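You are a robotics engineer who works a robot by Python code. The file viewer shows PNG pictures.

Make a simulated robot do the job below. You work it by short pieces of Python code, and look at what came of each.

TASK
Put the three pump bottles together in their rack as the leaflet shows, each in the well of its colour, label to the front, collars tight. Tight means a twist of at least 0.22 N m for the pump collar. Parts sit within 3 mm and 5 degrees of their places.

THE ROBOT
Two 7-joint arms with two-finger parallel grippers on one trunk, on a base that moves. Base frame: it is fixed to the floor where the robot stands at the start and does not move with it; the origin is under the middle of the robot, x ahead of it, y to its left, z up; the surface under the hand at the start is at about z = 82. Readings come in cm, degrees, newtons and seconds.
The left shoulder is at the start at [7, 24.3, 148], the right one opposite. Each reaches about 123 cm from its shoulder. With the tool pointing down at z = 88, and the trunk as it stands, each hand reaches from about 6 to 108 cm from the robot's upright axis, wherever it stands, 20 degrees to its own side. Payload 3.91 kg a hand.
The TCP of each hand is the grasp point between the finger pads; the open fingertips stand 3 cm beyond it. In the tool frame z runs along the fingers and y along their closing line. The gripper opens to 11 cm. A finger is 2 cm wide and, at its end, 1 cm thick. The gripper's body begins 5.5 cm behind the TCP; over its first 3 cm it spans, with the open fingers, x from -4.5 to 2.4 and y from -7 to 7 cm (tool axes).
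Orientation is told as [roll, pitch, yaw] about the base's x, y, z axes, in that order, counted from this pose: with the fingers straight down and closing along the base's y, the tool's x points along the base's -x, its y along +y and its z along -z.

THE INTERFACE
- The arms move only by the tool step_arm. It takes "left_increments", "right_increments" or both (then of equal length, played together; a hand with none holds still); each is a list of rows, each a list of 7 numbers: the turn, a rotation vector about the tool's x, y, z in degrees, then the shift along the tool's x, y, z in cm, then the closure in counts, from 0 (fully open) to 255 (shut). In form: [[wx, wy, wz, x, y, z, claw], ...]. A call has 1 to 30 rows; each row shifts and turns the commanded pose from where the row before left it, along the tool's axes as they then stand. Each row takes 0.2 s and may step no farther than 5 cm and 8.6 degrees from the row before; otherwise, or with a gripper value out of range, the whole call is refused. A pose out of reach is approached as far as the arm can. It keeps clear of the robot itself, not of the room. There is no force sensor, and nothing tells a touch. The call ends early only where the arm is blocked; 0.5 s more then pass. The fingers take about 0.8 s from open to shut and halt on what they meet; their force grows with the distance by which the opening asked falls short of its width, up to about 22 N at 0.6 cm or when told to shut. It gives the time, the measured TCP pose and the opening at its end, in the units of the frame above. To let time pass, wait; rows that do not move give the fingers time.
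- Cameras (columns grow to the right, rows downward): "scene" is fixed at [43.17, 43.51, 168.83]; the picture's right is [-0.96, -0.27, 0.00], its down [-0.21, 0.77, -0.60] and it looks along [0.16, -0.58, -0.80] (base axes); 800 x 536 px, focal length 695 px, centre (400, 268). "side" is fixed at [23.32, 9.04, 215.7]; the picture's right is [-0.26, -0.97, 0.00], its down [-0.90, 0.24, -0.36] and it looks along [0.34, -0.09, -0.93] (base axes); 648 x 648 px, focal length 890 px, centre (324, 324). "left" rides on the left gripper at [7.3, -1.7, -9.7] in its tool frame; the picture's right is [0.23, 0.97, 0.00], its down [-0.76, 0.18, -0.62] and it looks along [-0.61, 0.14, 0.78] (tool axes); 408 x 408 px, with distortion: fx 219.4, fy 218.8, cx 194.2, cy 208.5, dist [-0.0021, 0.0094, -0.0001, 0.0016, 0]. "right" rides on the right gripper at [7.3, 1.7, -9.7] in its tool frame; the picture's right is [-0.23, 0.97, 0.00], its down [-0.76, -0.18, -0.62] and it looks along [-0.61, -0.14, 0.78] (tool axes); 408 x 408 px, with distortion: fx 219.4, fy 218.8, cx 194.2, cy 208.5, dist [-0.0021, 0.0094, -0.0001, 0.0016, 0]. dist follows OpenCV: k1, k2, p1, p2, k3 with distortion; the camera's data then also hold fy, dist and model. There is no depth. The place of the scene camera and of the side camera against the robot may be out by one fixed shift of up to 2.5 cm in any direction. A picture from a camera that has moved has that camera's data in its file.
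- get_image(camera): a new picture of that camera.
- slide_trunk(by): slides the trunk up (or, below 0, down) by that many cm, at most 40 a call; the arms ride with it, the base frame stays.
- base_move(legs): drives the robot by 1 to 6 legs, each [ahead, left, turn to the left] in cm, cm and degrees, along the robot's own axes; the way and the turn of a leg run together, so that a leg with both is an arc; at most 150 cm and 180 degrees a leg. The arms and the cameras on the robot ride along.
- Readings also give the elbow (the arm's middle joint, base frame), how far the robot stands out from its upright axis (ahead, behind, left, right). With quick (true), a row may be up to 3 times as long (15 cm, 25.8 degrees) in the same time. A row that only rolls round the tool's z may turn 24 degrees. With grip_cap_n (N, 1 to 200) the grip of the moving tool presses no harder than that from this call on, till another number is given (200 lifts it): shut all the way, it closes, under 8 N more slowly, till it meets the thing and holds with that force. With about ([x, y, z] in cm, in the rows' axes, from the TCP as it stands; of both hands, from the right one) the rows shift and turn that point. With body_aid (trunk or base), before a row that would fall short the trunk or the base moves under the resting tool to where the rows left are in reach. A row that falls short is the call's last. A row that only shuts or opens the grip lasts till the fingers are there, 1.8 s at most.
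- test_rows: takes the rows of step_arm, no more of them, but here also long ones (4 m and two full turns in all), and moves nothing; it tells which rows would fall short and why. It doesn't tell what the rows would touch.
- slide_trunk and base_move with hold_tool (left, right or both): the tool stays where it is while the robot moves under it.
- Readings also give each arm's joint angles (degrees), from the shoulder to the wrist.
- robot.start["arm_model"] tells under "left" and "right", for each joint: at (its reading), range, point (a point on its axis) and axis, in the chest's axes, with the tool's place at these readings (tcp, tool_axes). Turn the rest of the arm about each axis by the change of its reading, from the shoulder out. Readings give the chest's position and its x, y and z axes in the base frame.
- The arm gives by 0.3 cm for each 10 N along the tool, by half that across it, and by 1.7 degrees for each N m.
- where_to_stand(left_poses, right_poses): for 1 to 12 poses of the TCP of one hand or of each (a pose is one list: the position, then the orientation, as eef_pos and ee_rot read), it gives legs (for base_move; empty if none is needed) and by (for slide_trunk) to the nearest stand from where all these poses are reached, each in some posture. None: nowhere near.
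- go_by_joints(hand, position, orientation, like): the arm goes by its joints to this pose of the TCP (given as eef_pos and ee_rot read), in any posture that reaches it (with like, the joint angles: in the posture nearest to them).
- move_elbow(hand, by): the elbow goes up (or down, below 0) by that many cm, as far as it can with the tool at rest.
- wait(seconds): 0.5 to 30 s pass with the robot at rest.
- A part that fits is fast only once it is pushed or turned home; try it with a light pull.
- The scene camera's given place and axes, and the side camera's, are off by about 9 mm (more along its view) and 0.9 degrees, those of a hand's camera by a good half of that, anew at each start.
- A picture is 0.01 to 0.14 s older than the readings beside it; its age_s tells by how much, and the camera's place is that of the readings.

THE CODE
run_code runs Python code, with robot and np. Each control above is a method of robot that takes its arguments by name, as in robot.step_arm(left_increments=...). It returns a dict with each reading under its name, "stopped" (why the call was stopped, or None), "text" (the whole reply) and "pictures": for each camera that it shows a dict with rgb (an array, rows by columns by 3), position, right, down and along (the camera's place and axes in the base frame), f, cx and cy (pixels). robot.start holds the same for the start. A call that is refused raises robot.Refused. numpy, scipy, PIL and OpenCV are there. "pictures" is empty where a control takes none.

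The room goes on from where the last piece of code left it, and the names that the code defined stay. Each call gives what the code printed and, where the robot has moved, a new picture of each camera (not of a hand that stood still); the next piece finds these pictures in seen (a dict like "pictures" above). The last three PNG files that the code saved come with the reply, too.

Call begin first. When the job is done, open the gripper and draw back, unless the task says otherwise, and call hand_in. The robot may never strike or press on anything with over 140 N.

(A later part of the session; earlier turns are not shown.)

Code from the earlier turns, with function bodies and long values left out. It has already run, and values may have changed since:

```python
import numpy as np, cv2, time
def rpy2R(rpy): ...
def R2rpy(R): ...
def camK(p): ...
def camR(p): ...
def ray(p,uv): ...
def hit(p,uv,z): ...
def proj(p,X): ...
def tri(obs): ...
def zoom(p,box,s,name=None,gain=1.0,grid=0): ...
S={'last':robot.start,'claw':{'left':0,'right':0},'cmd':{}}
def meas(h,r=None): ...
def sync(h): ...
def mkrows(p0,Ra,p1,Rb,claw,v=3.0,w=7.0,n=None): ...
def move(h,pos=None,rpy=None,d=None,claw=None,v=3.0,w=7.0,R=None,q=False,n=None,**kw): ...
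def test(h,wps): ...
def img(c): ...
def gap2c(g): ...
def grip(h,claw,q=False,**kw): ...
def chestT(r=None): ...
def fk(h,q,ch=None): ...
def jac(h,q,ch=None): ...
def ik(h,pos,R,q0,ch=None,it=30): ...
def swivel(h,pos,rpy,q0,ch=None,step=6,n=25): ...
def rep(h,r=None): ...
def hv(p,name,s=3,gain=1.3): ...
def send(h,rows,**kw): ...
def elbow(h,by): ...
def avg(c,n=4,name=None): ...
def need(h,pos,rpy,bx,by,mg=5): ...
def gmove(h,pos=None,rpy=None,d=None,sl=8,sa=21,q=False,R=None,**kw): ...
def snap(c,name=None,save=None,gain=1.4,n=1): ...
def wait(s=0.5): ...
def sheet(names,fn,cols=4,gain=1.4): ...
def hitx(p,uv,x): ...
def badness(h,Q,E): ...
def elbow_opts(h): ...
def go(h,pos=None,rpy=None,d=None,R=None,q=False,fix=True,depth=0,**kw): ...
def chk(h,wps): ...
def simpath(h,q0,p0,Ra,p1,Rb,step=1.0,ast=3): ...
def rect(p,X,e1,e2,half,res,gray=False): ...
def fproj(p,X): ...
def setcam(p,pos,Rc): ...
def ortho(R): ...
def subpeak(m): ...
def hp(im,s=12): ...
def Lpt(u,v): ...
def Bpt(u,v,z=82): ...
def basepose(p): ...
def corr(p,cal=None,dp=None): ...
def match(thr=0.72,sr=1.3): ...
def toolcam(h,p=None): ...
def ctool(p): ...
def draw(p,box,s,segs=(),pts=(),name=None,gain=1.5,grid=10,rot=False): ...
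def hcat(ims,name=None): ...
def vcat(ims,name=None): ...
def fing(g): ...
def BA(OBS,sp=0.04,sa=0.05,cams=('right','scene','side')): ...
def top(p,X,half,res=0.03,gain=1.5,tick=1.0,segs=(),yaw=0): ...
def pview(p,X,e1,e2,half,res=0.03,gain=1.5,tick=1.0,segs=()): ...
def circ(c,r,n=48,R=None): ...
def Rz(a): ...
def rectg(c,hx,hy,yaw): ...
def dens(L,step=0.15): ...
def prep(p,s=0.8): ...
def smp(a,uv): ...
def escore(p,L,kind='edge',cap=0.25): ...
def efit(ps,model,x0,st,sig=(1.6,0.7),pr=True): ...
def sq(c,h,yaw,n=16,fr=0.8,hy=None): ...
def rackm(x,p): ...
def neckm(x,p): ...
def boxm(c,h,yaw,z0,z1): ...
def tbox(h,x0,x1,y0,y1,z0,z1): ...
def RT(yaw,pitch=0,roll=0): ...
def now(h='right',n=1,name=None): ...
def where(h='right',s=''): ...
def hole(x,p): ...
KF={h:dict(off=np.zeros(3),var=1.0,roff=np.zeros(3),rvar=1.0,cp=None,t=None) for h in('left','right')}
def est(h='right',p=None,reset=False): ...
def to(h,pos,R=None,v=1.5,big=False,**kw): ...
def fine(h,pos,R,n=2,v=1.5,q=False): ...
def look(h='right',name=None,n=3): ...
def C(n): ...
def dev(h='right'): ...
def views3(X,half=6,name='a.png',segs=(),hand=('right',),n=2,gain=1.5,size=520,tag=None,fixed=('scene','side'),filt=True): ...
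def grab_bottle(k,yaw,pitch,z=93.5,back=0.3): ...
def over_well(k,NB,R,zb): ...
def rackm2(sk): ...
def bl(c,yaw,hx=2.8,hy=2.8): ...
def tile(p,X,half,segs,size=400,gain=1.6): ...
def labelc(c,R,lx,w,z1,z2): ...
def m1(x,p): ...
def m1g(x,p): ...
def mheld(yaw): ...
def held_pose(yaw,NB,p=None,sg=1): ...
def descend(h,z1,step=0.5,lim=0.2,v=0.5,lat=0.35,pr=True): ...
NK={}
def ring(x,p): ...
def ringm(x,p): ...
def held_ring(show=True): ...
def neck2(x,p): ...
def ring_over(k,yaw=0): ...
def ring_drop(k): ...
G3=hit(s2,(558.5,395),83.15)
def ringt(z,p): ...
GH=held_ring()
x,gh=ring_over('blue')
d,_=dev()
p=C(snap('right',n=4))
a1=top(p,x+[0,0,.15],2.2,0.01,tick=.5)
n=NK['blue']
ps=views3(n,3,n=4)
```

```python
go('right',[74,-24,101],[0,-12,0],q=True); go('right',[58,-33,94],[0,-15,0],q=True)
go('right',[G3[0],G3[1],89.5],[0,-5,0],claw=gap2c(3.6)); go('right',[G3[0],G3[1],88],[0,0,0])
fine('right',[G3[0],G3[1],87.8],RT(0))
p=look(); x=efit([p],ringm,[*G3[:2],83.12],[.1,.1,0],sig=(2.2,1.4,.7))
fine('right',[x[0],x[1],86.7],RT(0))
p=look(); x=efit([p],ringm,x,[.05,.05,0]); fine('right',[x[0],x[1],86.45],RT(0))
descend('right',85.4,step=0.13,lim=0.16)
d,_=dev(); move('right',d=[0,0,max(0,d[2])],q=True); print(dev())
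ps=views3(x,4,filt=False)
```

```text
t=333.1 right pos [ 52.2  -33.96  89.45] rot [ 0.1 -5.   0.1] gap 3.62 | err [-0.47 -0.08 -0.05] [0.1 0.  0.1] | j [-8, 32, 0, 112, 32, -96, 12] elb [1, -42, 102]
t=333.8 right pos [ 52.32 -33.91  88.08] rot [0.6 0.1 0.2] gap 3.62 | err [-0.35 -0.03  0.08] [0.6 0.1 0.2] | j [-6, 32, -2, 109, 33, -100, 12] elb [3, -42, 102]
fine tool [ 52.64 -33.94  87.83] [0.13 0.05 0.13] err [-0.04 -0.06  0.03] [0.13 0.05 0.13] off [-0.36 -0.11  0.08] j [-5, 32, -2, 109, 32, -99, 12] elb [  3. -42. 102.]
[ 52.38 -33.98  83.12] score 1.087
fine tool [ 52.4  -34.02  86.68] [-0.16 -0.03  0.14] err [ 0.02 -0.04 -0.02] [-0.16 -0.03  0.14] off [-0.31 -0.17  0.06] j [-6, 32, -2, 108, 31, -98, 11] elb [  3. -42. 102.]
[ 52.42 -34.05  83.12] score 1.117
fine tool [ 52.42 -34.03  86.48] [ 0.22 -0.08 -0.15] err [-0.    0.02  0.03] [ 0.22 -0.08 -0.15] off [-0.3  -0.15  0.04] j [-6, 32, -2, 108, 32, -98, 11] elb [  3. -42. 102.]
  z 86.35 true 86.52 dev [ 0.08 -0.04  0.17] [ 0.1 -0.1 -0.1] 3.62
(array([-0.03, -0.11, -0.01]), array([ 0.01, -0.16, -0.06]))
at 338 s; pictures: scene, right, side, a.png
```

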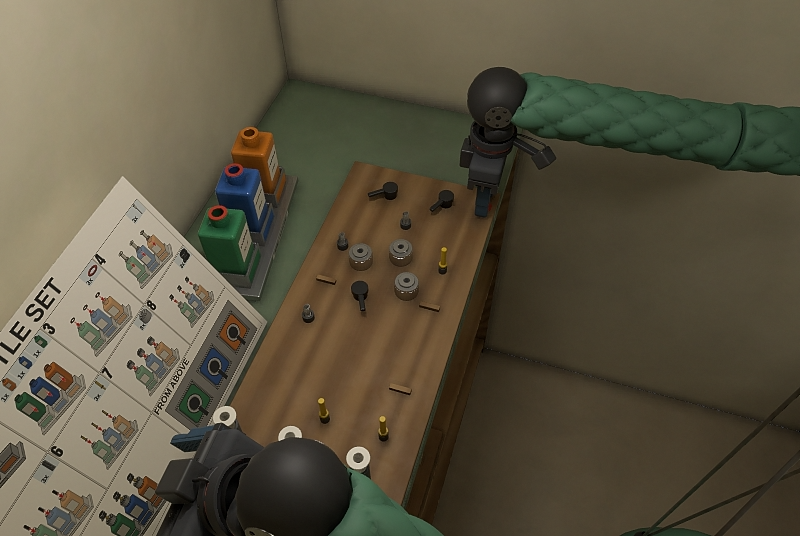

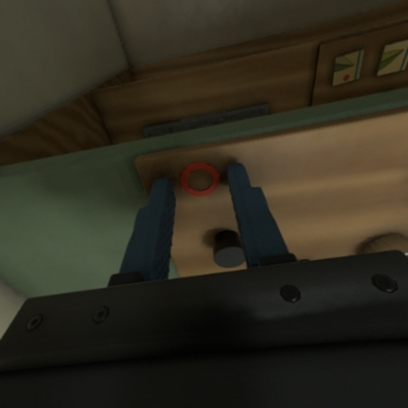

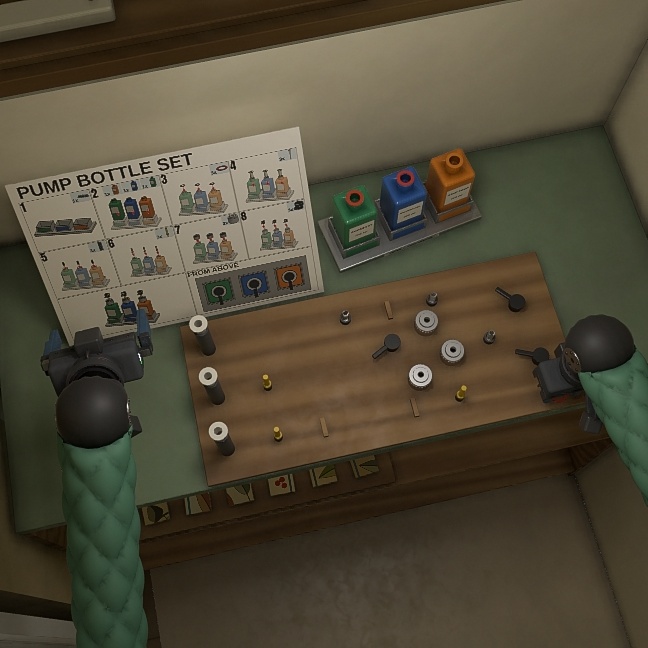

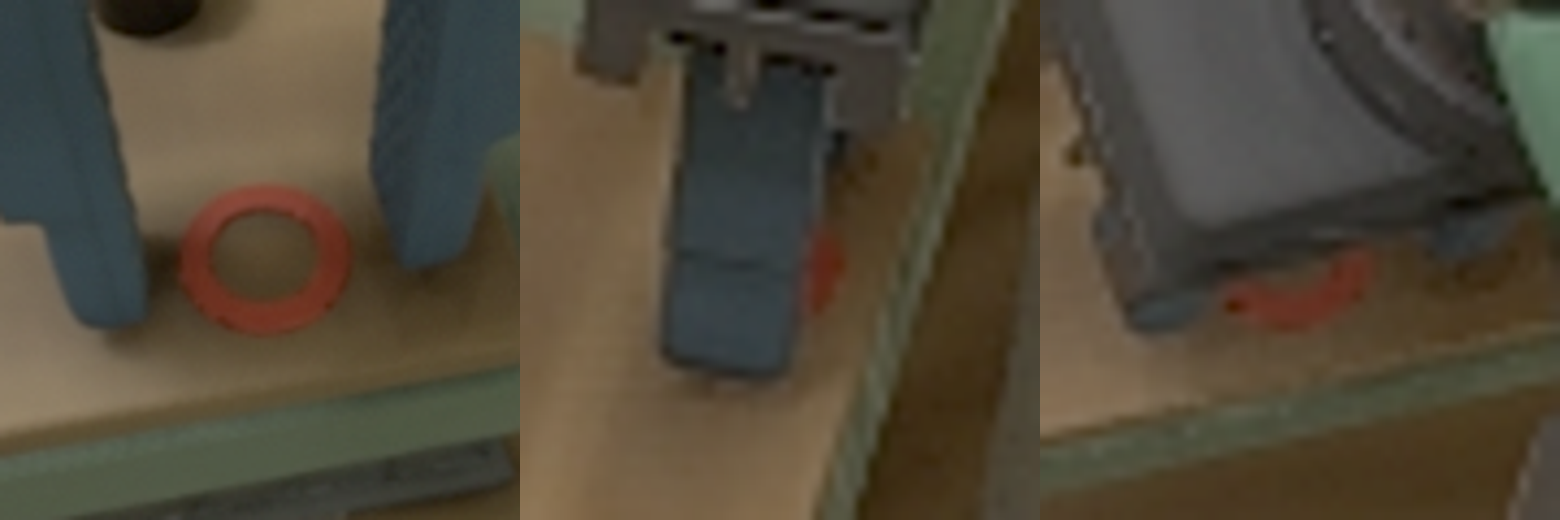

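```python
lib=r'''
def touch(h,z1,step=0.12,lim=0.2,back=0.0,pr=True):
    "goes down till the hand stalls; then takes the load off, leaving 'back' of it"
    zs=[];d=np.zeros(3)
    while True:
        z=S['cmd'][h][0][2]+KF[h]['off'][2]
        if z<=z1+1e-3: 
            if pr: print('  no stall',np.round(zs,2))
            return None
        move(h,d=[0,0,-step],v=.5,q=True); d,dr=dev(h); zs.append(z-step+d[2])
        if (d[2]>lim and len(zs)>1 and zs[-2]-zs[-1]<0.4*step and zs[-2]-zs[-1]>-0.06) or d[2]>lim+0.17:
            if pr: print('  stall',np.round(zs,2),d,np.round(dr,1))
            move(h,d=[0,0,d[2]-back],q=True); return zs[-1]
'''
open('lib13.py','w').write(lib); exec(lib)
touch('right',85.5,back=0.03)
grip('right',255,grip_cap_n=7); wait(0.5); print(S['last']['right_finger_gap'])
move('right',d=[0,0,1.0],v=.5,q=True); move('right',d=[0,0,2.5],v=1.5)
GH=held_ring(); print(GH)
```

```text
stall [86.37 86.1  86.12 86.03 86.03 86.04] [0.04 0.03 0.24] [-0.1 -0.  -0.1]
t=343.4 right pos [ 52.55 -33.95  86.01] rot [ 0.1  0.2 -0.3] gap 2.46 | err [-0.17 -0.07  0.04] [ 0.5  0.1 -0.1] | j [-5, 32, -3, 107, 31, -98, 11] elb [3, -41, 101]
2.46
t=345.5 right pos [ 52.44 -34.12  89.52] rot [ 0.1  0.2 -0.2] gap 2.46 | err [-0.28 -0.24  0.05] [0.5 0.1 0. ] | j [-5, 32, -1, 110, 33, -101, 12] elb [3, -42, 102]
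[ 0.28 -0.02 -2.88] score 1.54
[ 0.27 -0.02 -2.88 -0.89  0.  ] score 1.542
[-0.28 -0.02  2.88]
at 346 s; pictures: scene, right, side, a.png
```

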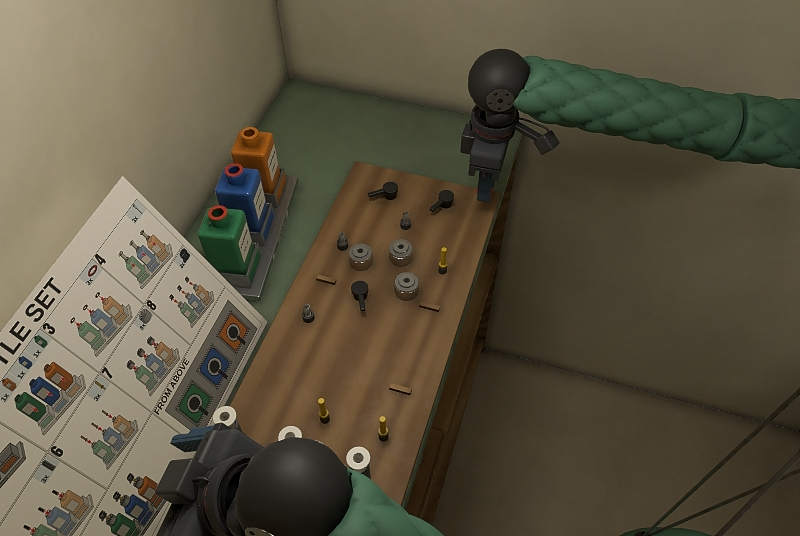

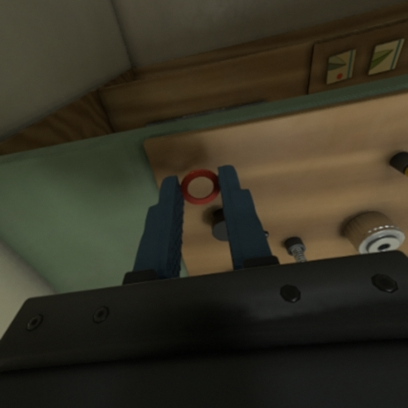

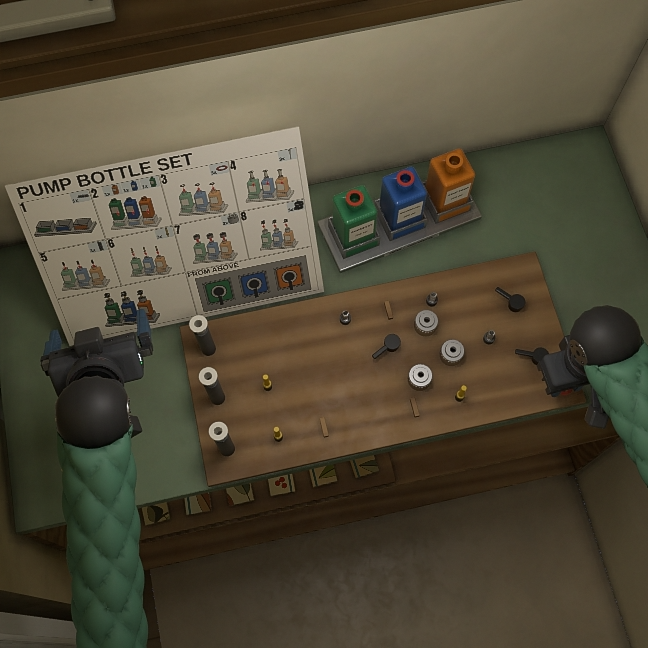

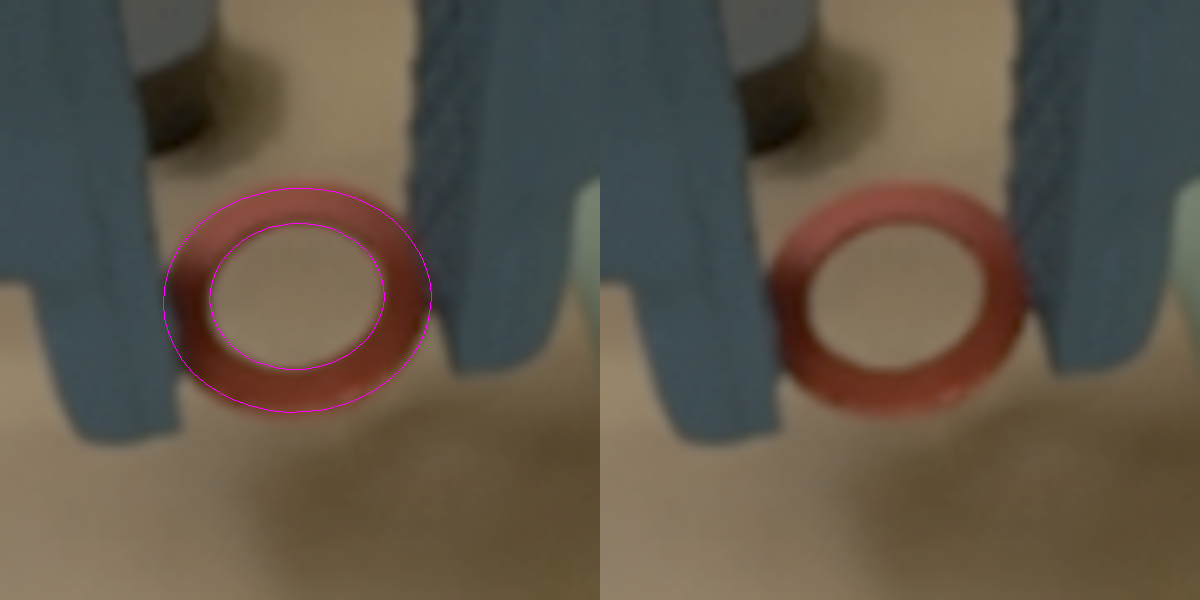

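```python
go('right',[62,-33,92],[0,-3,0],v=1.5,q=True); go('right',[76,-29,101],[0,0,0],v=2); print(S['last']['right_finger_gap'])
x,gh=ring_over('orange')
touch('right',99.2,back=0.0)
p=C(snap('right',n=4)); q=C(snap('scene',n=4))
hcat([top(p,x+[0,0,.15],2.2,0.01,tick=.5),top(q,x+[0,0,.15],2.2,0.01,tick=.5)],'b.png')
```

```text
t=352.0 right pos [ 75.77 -29.15 100.99] rot [0.1 0.1 0.2] gap 2.46 | err [-0.23 -0.15 -0.01] [0.1 0.1 0.2] | j [28, 32, -19, 91, 39, -107, 17] elb [28, -41, 108]
2.46
fine tool [ 89.08 -26.96 103.12] [-0.09 -0.06  0.11] err [0.03 0.02 0.02] [-0.09 -0.06  0.11] off [-0.33 -0.03  0.09] j [43, 25, -24, 70, 35, -103, 12] elb [ 40. -35. 114.]
[ 0.32 -0.02 -2.88] score 1.442
[ 0.33 -0.02 -2.88  2.25  0.  ] score 1.454
ring in hand [-0.32 -0.02  2.88]
[ 89.23 -27.09  96.62] score 0.801
neck [-0.09 -0.1   0.02]
fine tool [ 88.91 -27.04 100.1 ] [-0.02 -0.03 -0.21] err [-0.03  0.   -0.  ] [-0.02 -0.03 -0.21] off [-0.25 -0.01  0.04] j [42, 25, -24, 69, 34, -101, 12] elb [ 39. -35. 113.]
  stall [99.98 99.81 99.82 99.77 99.78] [-0.13 -0.09  0.29] [ 0.  -0.1 -0.2]
at 361 s; pictures: scene, right, side, a.png, b.png
```

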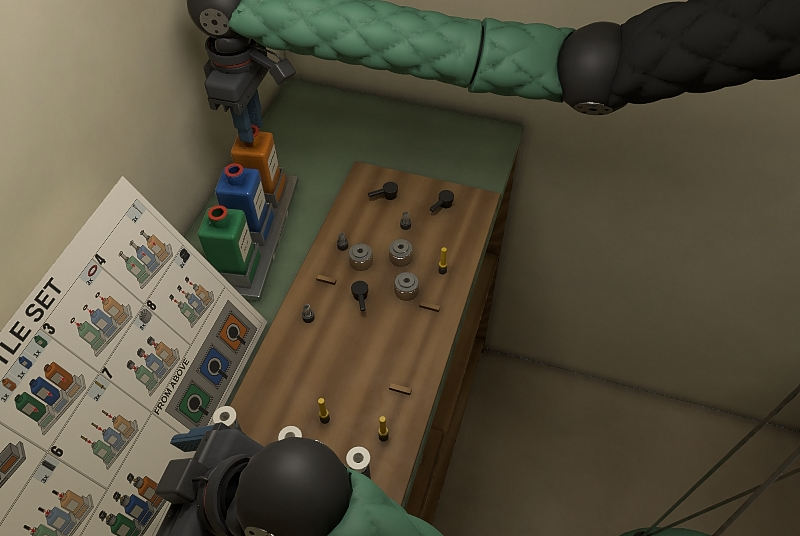

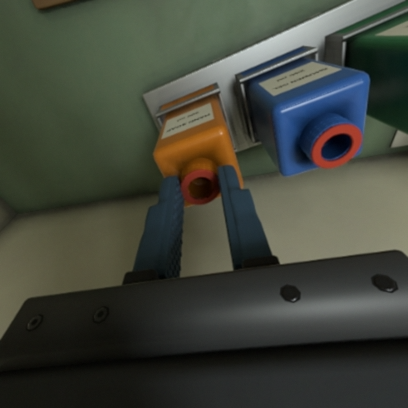

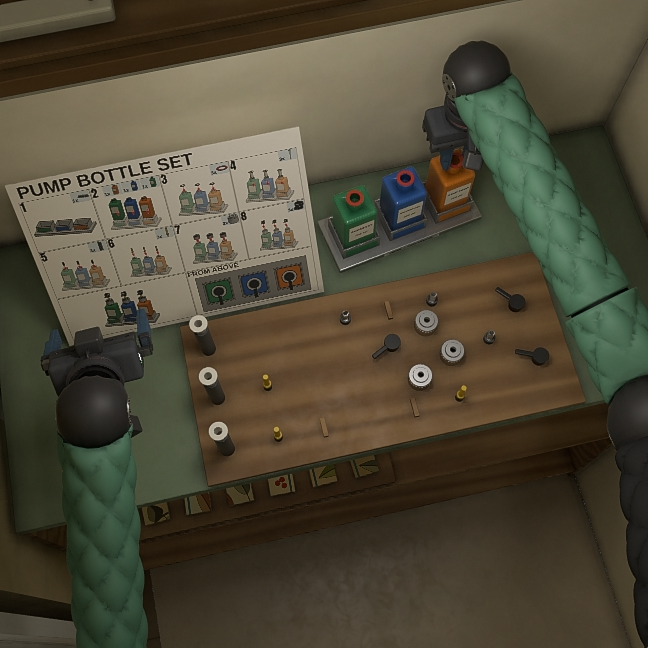

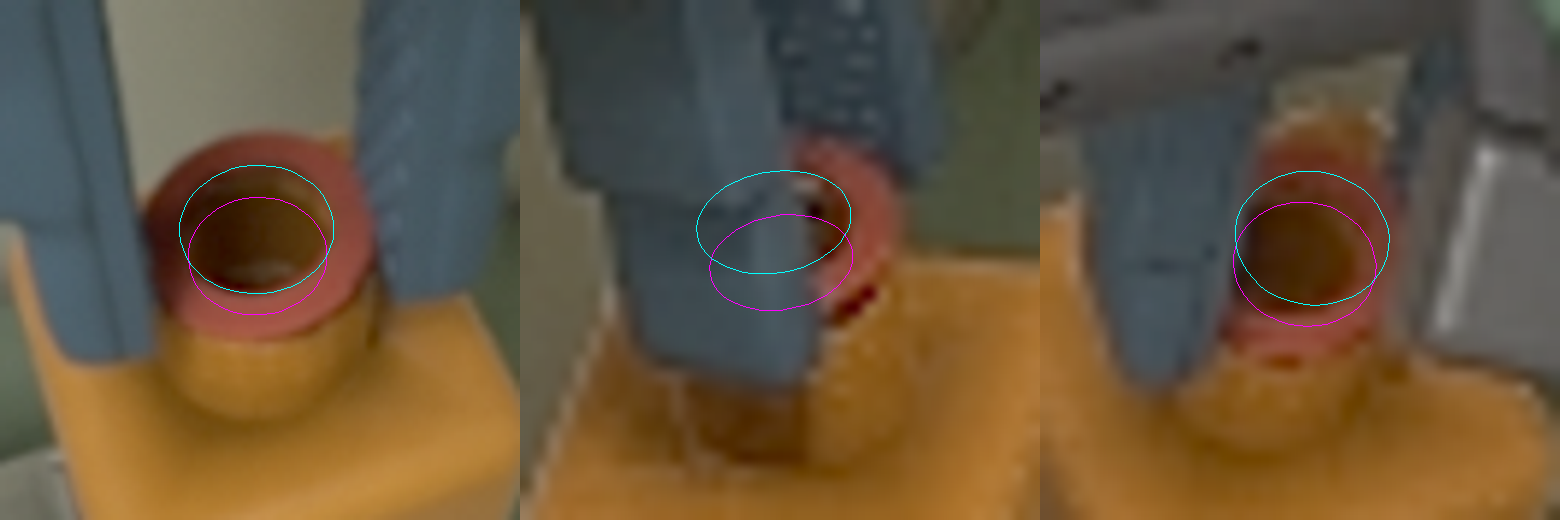

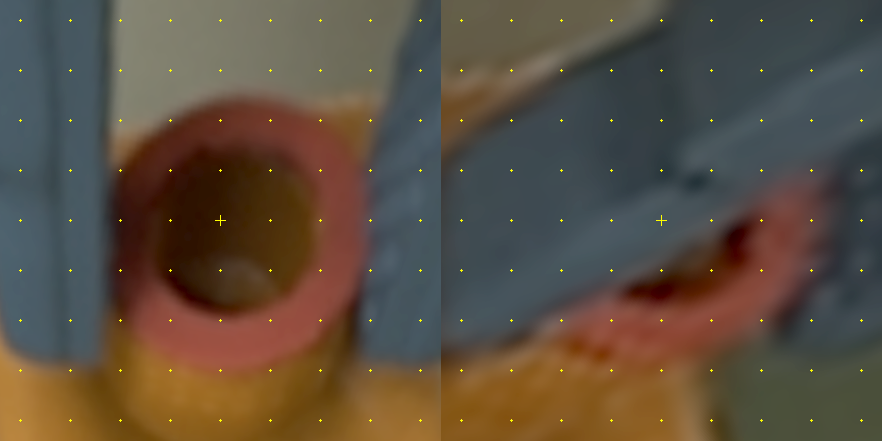

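```python
move('right',d=[0,0,0.2],q=True); move('right',d=[0.09,0,0],q=True); move('right',d=[0,0,-0.2],q=True); print(dev())
grip('right',gap2c(3.0),q=True); grip('right',gap2c(4.0),q=True); move('right',d=[0,0,1],v=.5,q=True); move('right',d=[0,0,2.5],v=1.5,q=True)
est(reset=True); n=NK['orange']; p=look(n=4); a1=top(p,n+[0,0,.15],2.2,0.01,tick=0)
go('right',[76,-14,104],[0,-10,0],q=True)
q=C(snap('scene',n=5)); s=C(snap('side',n=5))
vcat([hcat([a1]+[top(q,NK[k]+[0,0,.15],2.2,0.01,tick=0) for k in NK]),hcat([a1]+[top(s,NK[k]+[0,0,.15],2.2,0.01,tick=0) for k in NK])],'b.png')
PB=[np.array(v) for v in([73.7,16.9,94.6],[65.5,17.2,94.6],[57.3,17.6,94.6])]
def flange(x,p): return [(circ(x[:3],x[3]),'edge'),(circ(x[:3],x[4]),'edge')]
for i,uv in enumerate([((225,416),(198,324)),((290,437),(208,376)),((358,458),(218,431))]):
    PB[i]=tri([(C('scene0'),uv[0]),(C('side0'),uv[1])])[0]; print(PB[i])
hcat([tile(C(n),PB[i]-[0,0,3],5,[],size=500) for n,i in(('c5',0),('s5',1),('s6',2))],'a.png')
```

```text
(array([-0.09, -0.05,  0.12]), array([-0.04, -0.  , -0.17]))
[73.73 16.95 94.7 ]
[65.66 17.19 94.33]
[57.41 17.49 94.37]
at 368 s; pictures: scene, right, side, b.png, a.png
```

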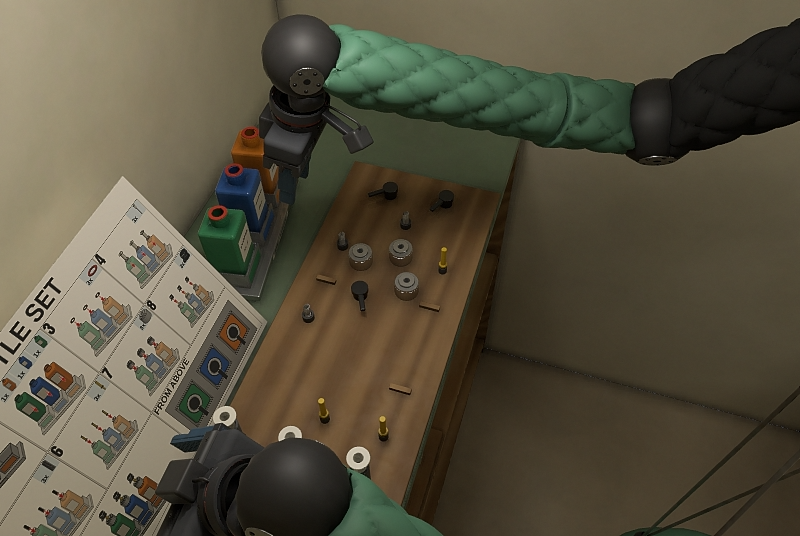

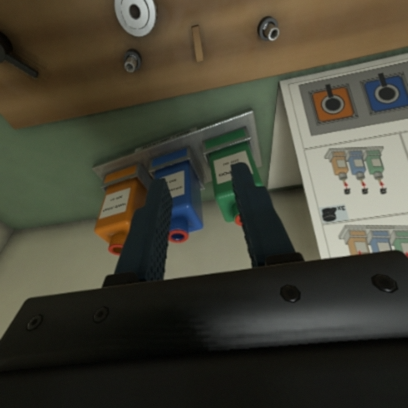

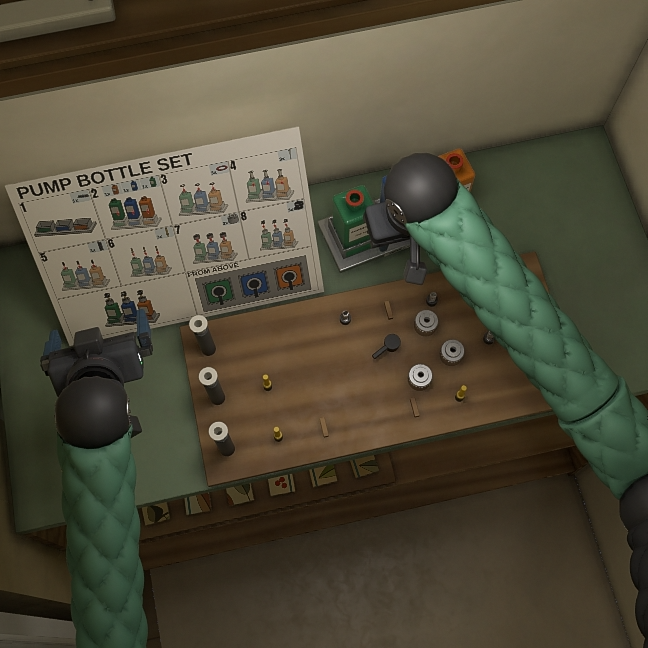

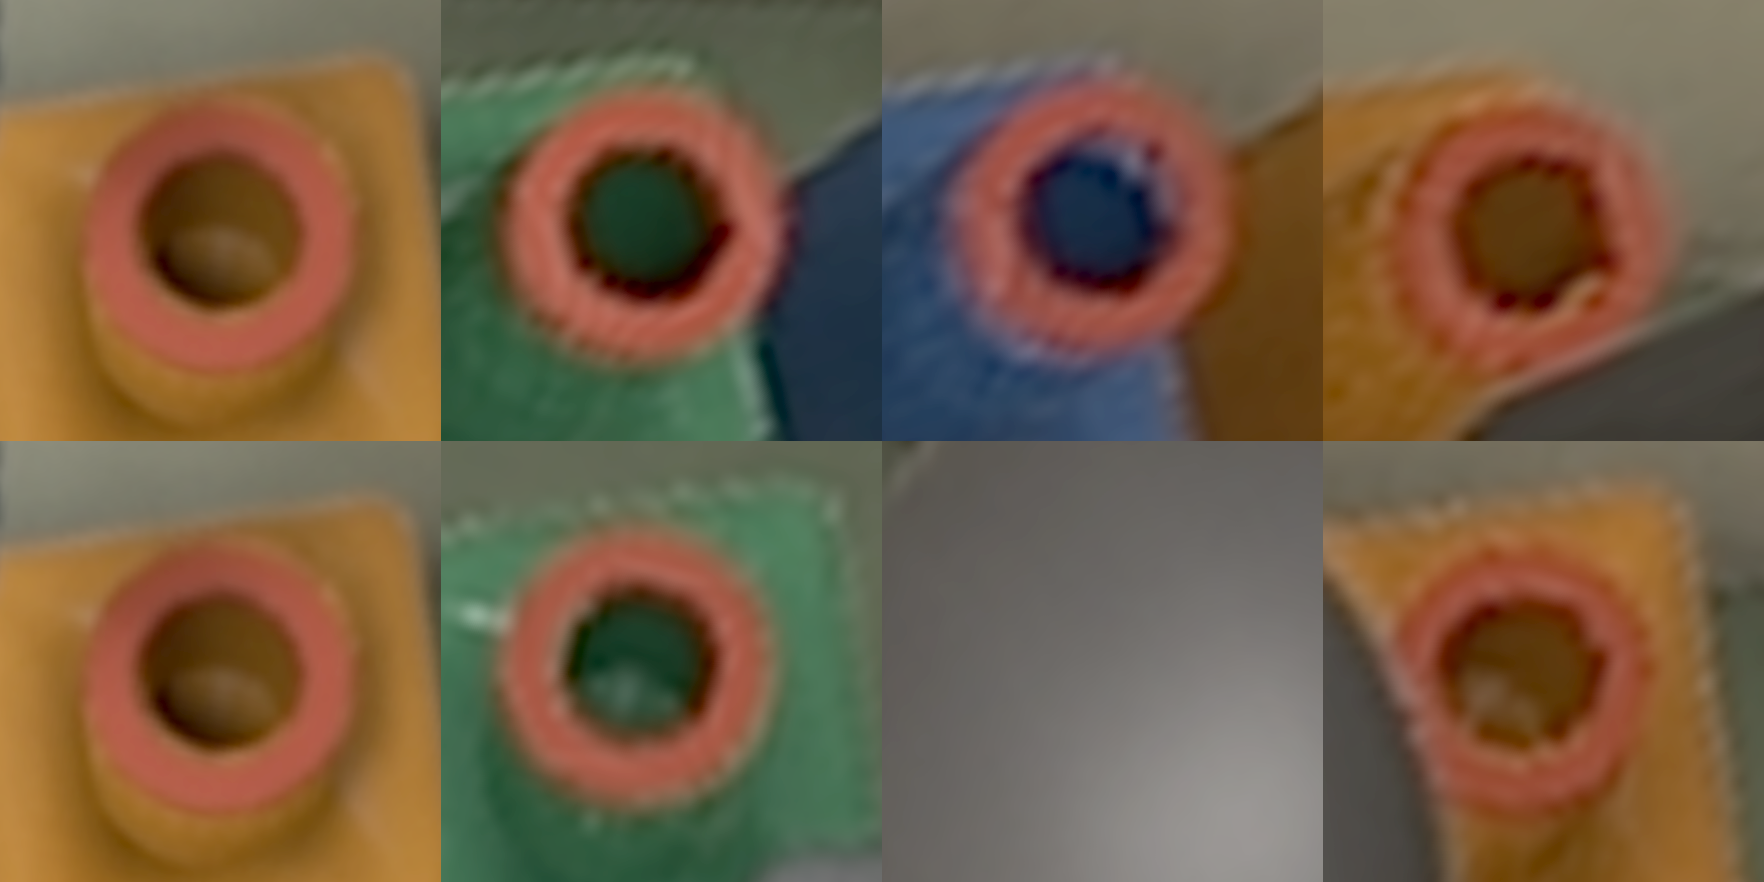

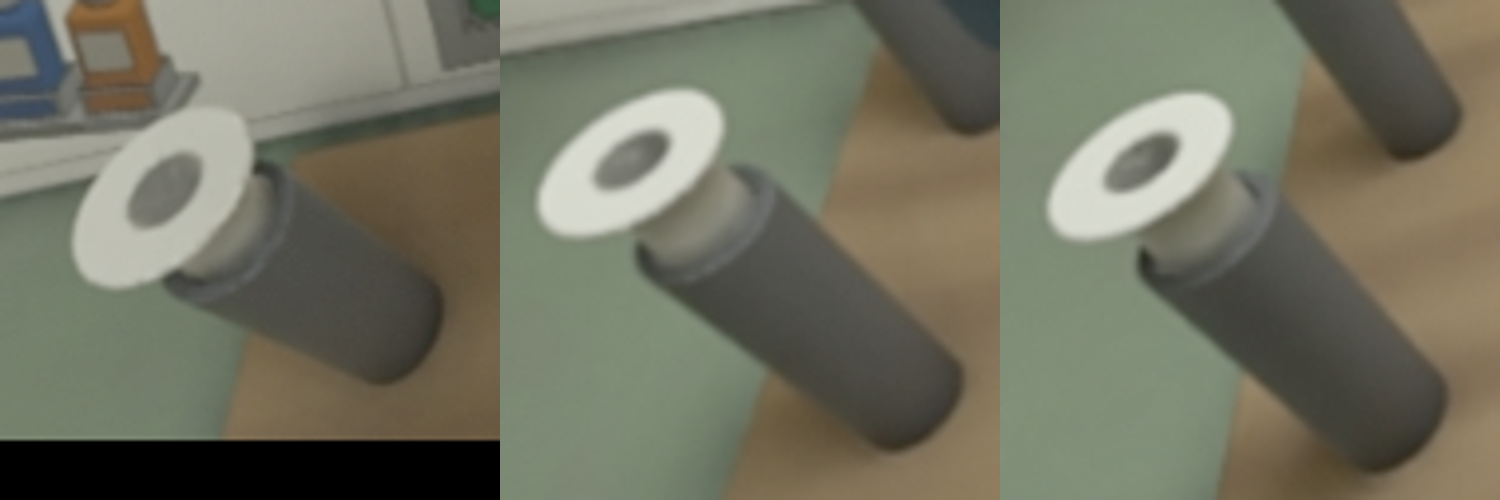

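```python
chk('left',[([77,34,104],[0,-50,0])])
r=robot.move_elbow(hand='left',by=-0.6); S['last']=r
move('left',[77,34,104],[0,-50,0],claw=255); print(S['last']['stands out'])
go('right',[66,4,104],[0,-10,0],q=True)
go('right',[62,14,101.5],[0,-20,30]); est(); look('right','pb_a')
go('right',[68,16,102],[0,-10,0]); est(); look('right','pb_b')
go('right',[73.7,17,101],[0,0,0]); fine('right',[73.7,17,100.5],RT(0)); look('right','pb_c')
vs=[C(n) for n in['pb_a','pb_b','pb_c','side0','scene0']]
F0=efit(vs,flange,[73.7,16.95,94.5,1.25,.52],[.1,.1,.1,.03,.03])
F1=efit([C(n) for n in['pb_a','pb_b','side0','scene0','s5']],flange,[65.66,17.2,94.4,1.25,.52],[.1,.1,.1,.03,.03])
hcat([tile(p,F0[:3]-[0,0,1],3,[circ(F0[:3],F0[3])]) for p in vs[:3]]+[tile(vs[0],F1[:3]-[0,0,1],3,[])],'a.png')
```

```text
[77, 34, 104] [0, -50, 0] j [ 10.   8.  -7. 109.   1. -69.  10.] elb [16. 42. 96.] bad 3.7
t=369.4 left pos [ 76.92  33.97 103.9 ] rot [  0.4 -49.9  -0.5] gap 0.0 | err [-0.08 -0.03 -0.1 ] [ 0.3  0.1 -0.2] | j [10, 5, -5, 110, 1, -69, 7] elb [17, 40, 96]
[83.6, 27.0, 35.3, 55.3]
t=374.4 right pos [ 61.59  13.92 101.83] rot [ -0.1 -20.2  30.1] gap 4.03 | err [-0.41 -0.08  0.33] [ 0.  -0.2  0.1] | j [31, 22, -54, 113, 29, -93, 32] elb [32, -31, 106]
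t=375.9 right pos [ 67.69  15.93 102.39] rot [  0.4 -10.1  -0.2] gap 4.03 | err [-0.31 -0.07  0.39] [ 0.4 -0.1 -0.1] | j [34, 12, -49, 101, 27, -106, 53] elb [35, -22, 105]
t=378.1 right pos [ 73.37  16.76 101.36] rot [ 0.3 -0.2 -0.1] gap 4.03 | err [-0.33 -0.24  0.36] [ 0.3 -0.2 -0.1] | j [40, 9, -48, 88, 36, -108, 50] elb [40, -19, 108]
fine tool [ 73.72  17.05 100.43] [-0.01 -0.    0.14] err [ 0.02  0.05 -0.07] [-0.01 -0.    0.14] off [-0.4  -0.21  0.43] j [40, 9, -49, 87, 36, -107, 50] elb [ 40. -19. 108.]
[73.88 17.04 94.72  1.34  0.5 ] score 1.056
[65.64 17.35 94.78  1.35  0.54] score 1.072
at 380 s; pictures: scene, right, left, side, a.png
```

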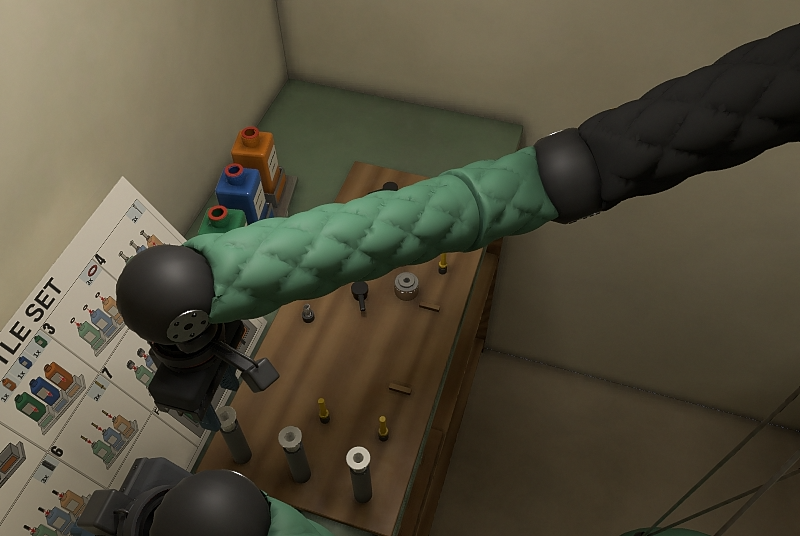

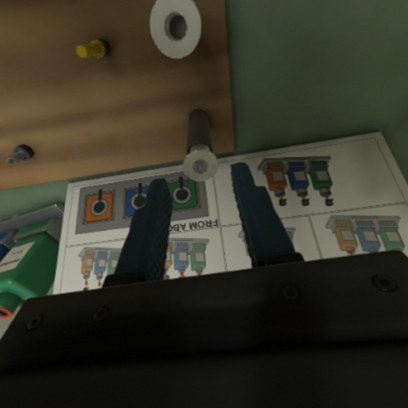

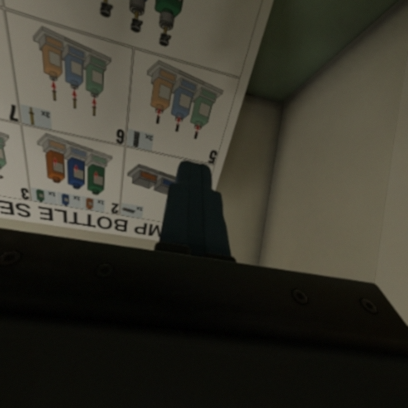

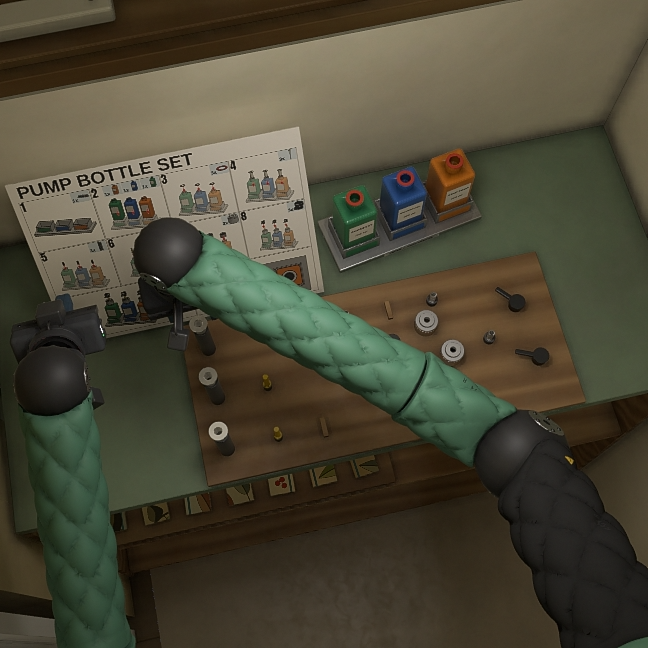

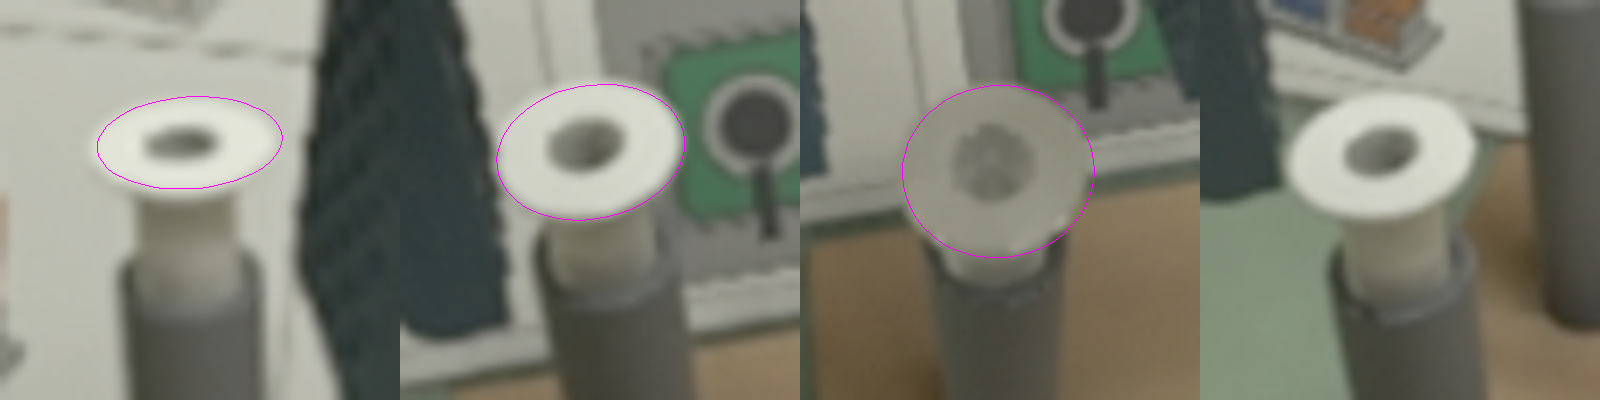

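```python
def bore(x,p): return [(circ(x[:3],.53),'edge')]
Z=efit(vs[:3]+[C('side0'),C('scene0')],bore,F0[:3],[.07,.07,.07]); ZF=Z[2]
def prep_elbow(h,wps):
    "sets the elbow now so that all the way-points pass without another change"
    q0,e0,keep=elbow_opts(h); best=None
    for qq,e,m in sorted(keep,key=lambda t:abs(t[1][2]-e0[2])):
        if m<2 or e[1]<-44.5: continue
        p0,Ra=S['cmd'][h]; b=0; q=qq
        for pos,R in wps:
            Q,E=simpath(h,q,p0,Ra,np.array(pos,float),R,3,9); b=max(b,badness(h,Q,E)); q,p0,Ra=Q[-1],np.array(pos,float),R
        if best is None or b<best[0]-1e-6: best=(b,e[2]-e0[2])
        if b==0: break
    print('elbow plan',best)
    if abs(best[1])>0.5: S['last']=robot.move_elbow(hand=h,by=float(best[1]))
    return best
def pb_grab(X,yaw=0):
    R=RT(yaw); X=np.array([X[0],X[1],ZF])
    prep_elbow('right',[(X+[0,0,2.5],R),(X+[0,0,15.5],R)])
    grip('right',gap2c(3.8),q=True)
    fine('right',X+[0,0,4.2],R); p=look(); x=efit([p],bore,X,[.07,.07,0])
    fine('right',x+[0,0,2.55],R); p=look(); x2=efit([p],bore,x,[.05,.05,0])
    if np.abs(x2-x).max()>0.06: fine('right',(x2*2+x)/3+[0,0,2.55],R)
    grip('right',255,grip_cap_n=12); wait(.5); print('gap',S['last']['right_finger_gap'],dev())
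    for dz in(0.5,1.5,3,4,3.6):
        move('right',d=[0,0,dz],v=1.0,q=True); print(dz,dev(),S['last']['right_finger_gap'])
pb_grab(Z)
est(reset=True); t,_=est()
ps=views3(t-[0,0,8],8,n=4,tag='pbh_')
```

```text
[73.9  17.03 94.71] score 0.568
elbow plan (0, np.float64(6.971914034966915))
fine tool [73.87 17.04 98.91] [0.07 0.28 0.2 ] err [-0.03  0.02 -0.01] [0.07 0.28 0.2 ] off [-0.42 -0.15  0.37] j [49, 15, -64, 86, 50, -97, 58] elb [ 45. -24. 114.]
[73.91 17.13 94.71] score 0.304
fine tool [73.95 17.13 97.24] [0.1  0.1  0.15] err [ 0.04  0.   -0.03] [0.1  0.1  0.15] off [-0.39 -0.18  0.35] j [48, 15, -64, 84, 49, -96, 58] elb [ 44. -24. 114.]
[73.87 17.13 94.71] score 0.237
t=388.1 right pos [73.96 17.1  97.2 ] rot [0.2 0.  0.1] gap 2.61 | err [-0.38 -0.21  0.31] [ 0.3 -0.1 -0. ] | j [48, 15, -64, 84, 48, -96, 58] elb [44, -24, 114]
gap 2.61 (array([ 0.03, -0.02, -0.02]), array([ 0.21, -0.18,  0.06]))
0.5 (array([ 0.08,  0.1 , -0.09]), array([ 0.12, -0.17,  0.  ])) 2.61
1.5 (array([-0.04,  0.05, -0.07]), array([ 0.07, -0.14,  0.02])) 2.61
3 (array([ 0.03, -0.01, -0.  ]), array([-0.  , -0.14, -0.02])) 2.61
4 (array([ 0.02,  0.02, -0.02]), array([-0.02, -0.16, -0.01])) 2.61
3.6 (array([-0.07,  0.  , -0.12]), array([-0.01, -0.12,  0.05])) 2.61
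at 393 s; pictures: scene, right, side, a.png
```

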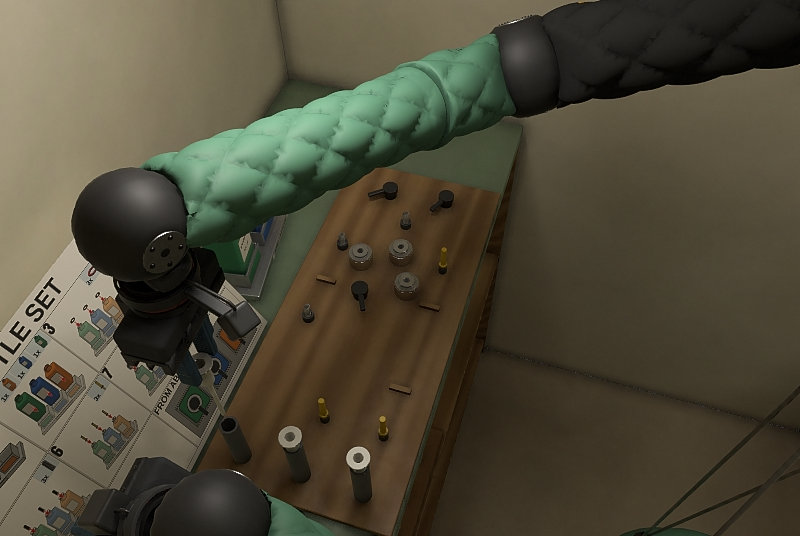

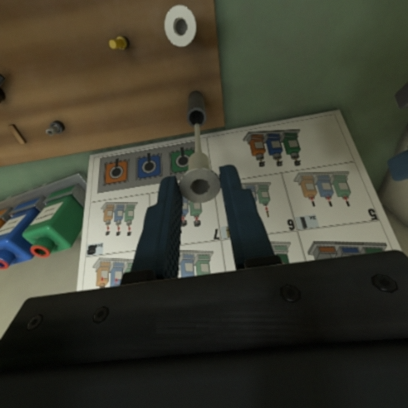

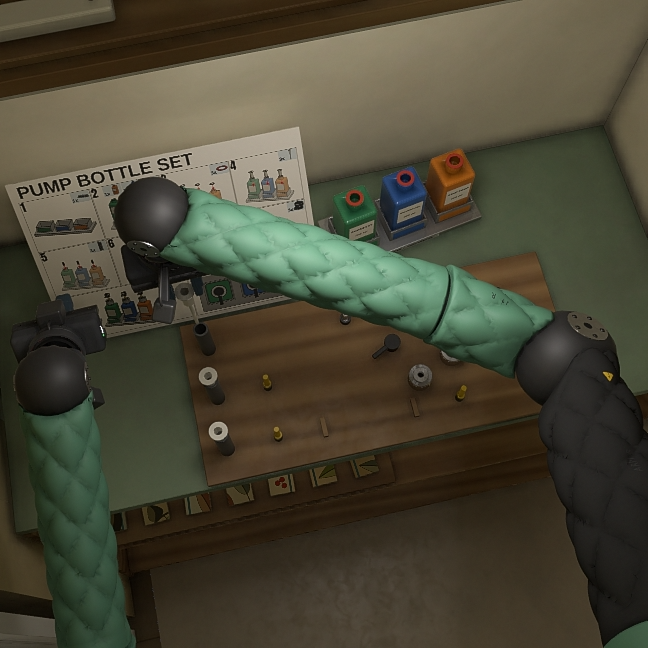

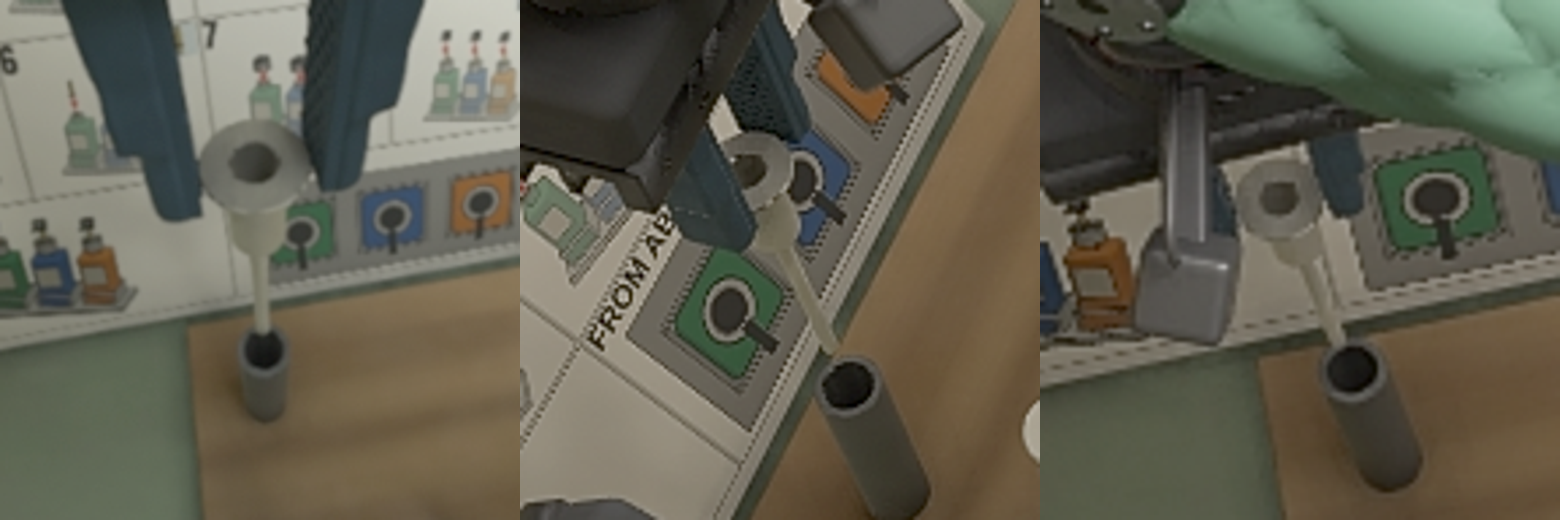

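```python
go('right',[70,2,110],v=2); est(); wait(.5)
t,Rt=est(); c=t+Rt@[0,0,2.55]
segs=[circ(c,1.35),circ(c-[0,0,4],.75),np.array([c,c-[0,0,11.6]])]
ps=views3(t-[0,0,8],7,n=5,tag='pbh_',segs=segs)
hcat([pview(ps[k],c-[0,0,6],e1,[0,0,-1.],(2.5,7),0.02) for k,e1 in(('right',[0,-1.,0]),('scene',[-1.,0,0]),('side',[0,-1.,0]))],'b.png')
```

```text
t=396.2 right pos [ 69.59   1.95 110.14] rot [0.2 0.  0.1] gap 2.61 | err [-0.41 -0.05  0.14] [ 0.3 -0.1 -0. ] | j [53, 32, -62, 105, 61, -102, 61] elb [42, -40, 121]
at 397 s; pictures: scene, right, side, a.png, b.png
```

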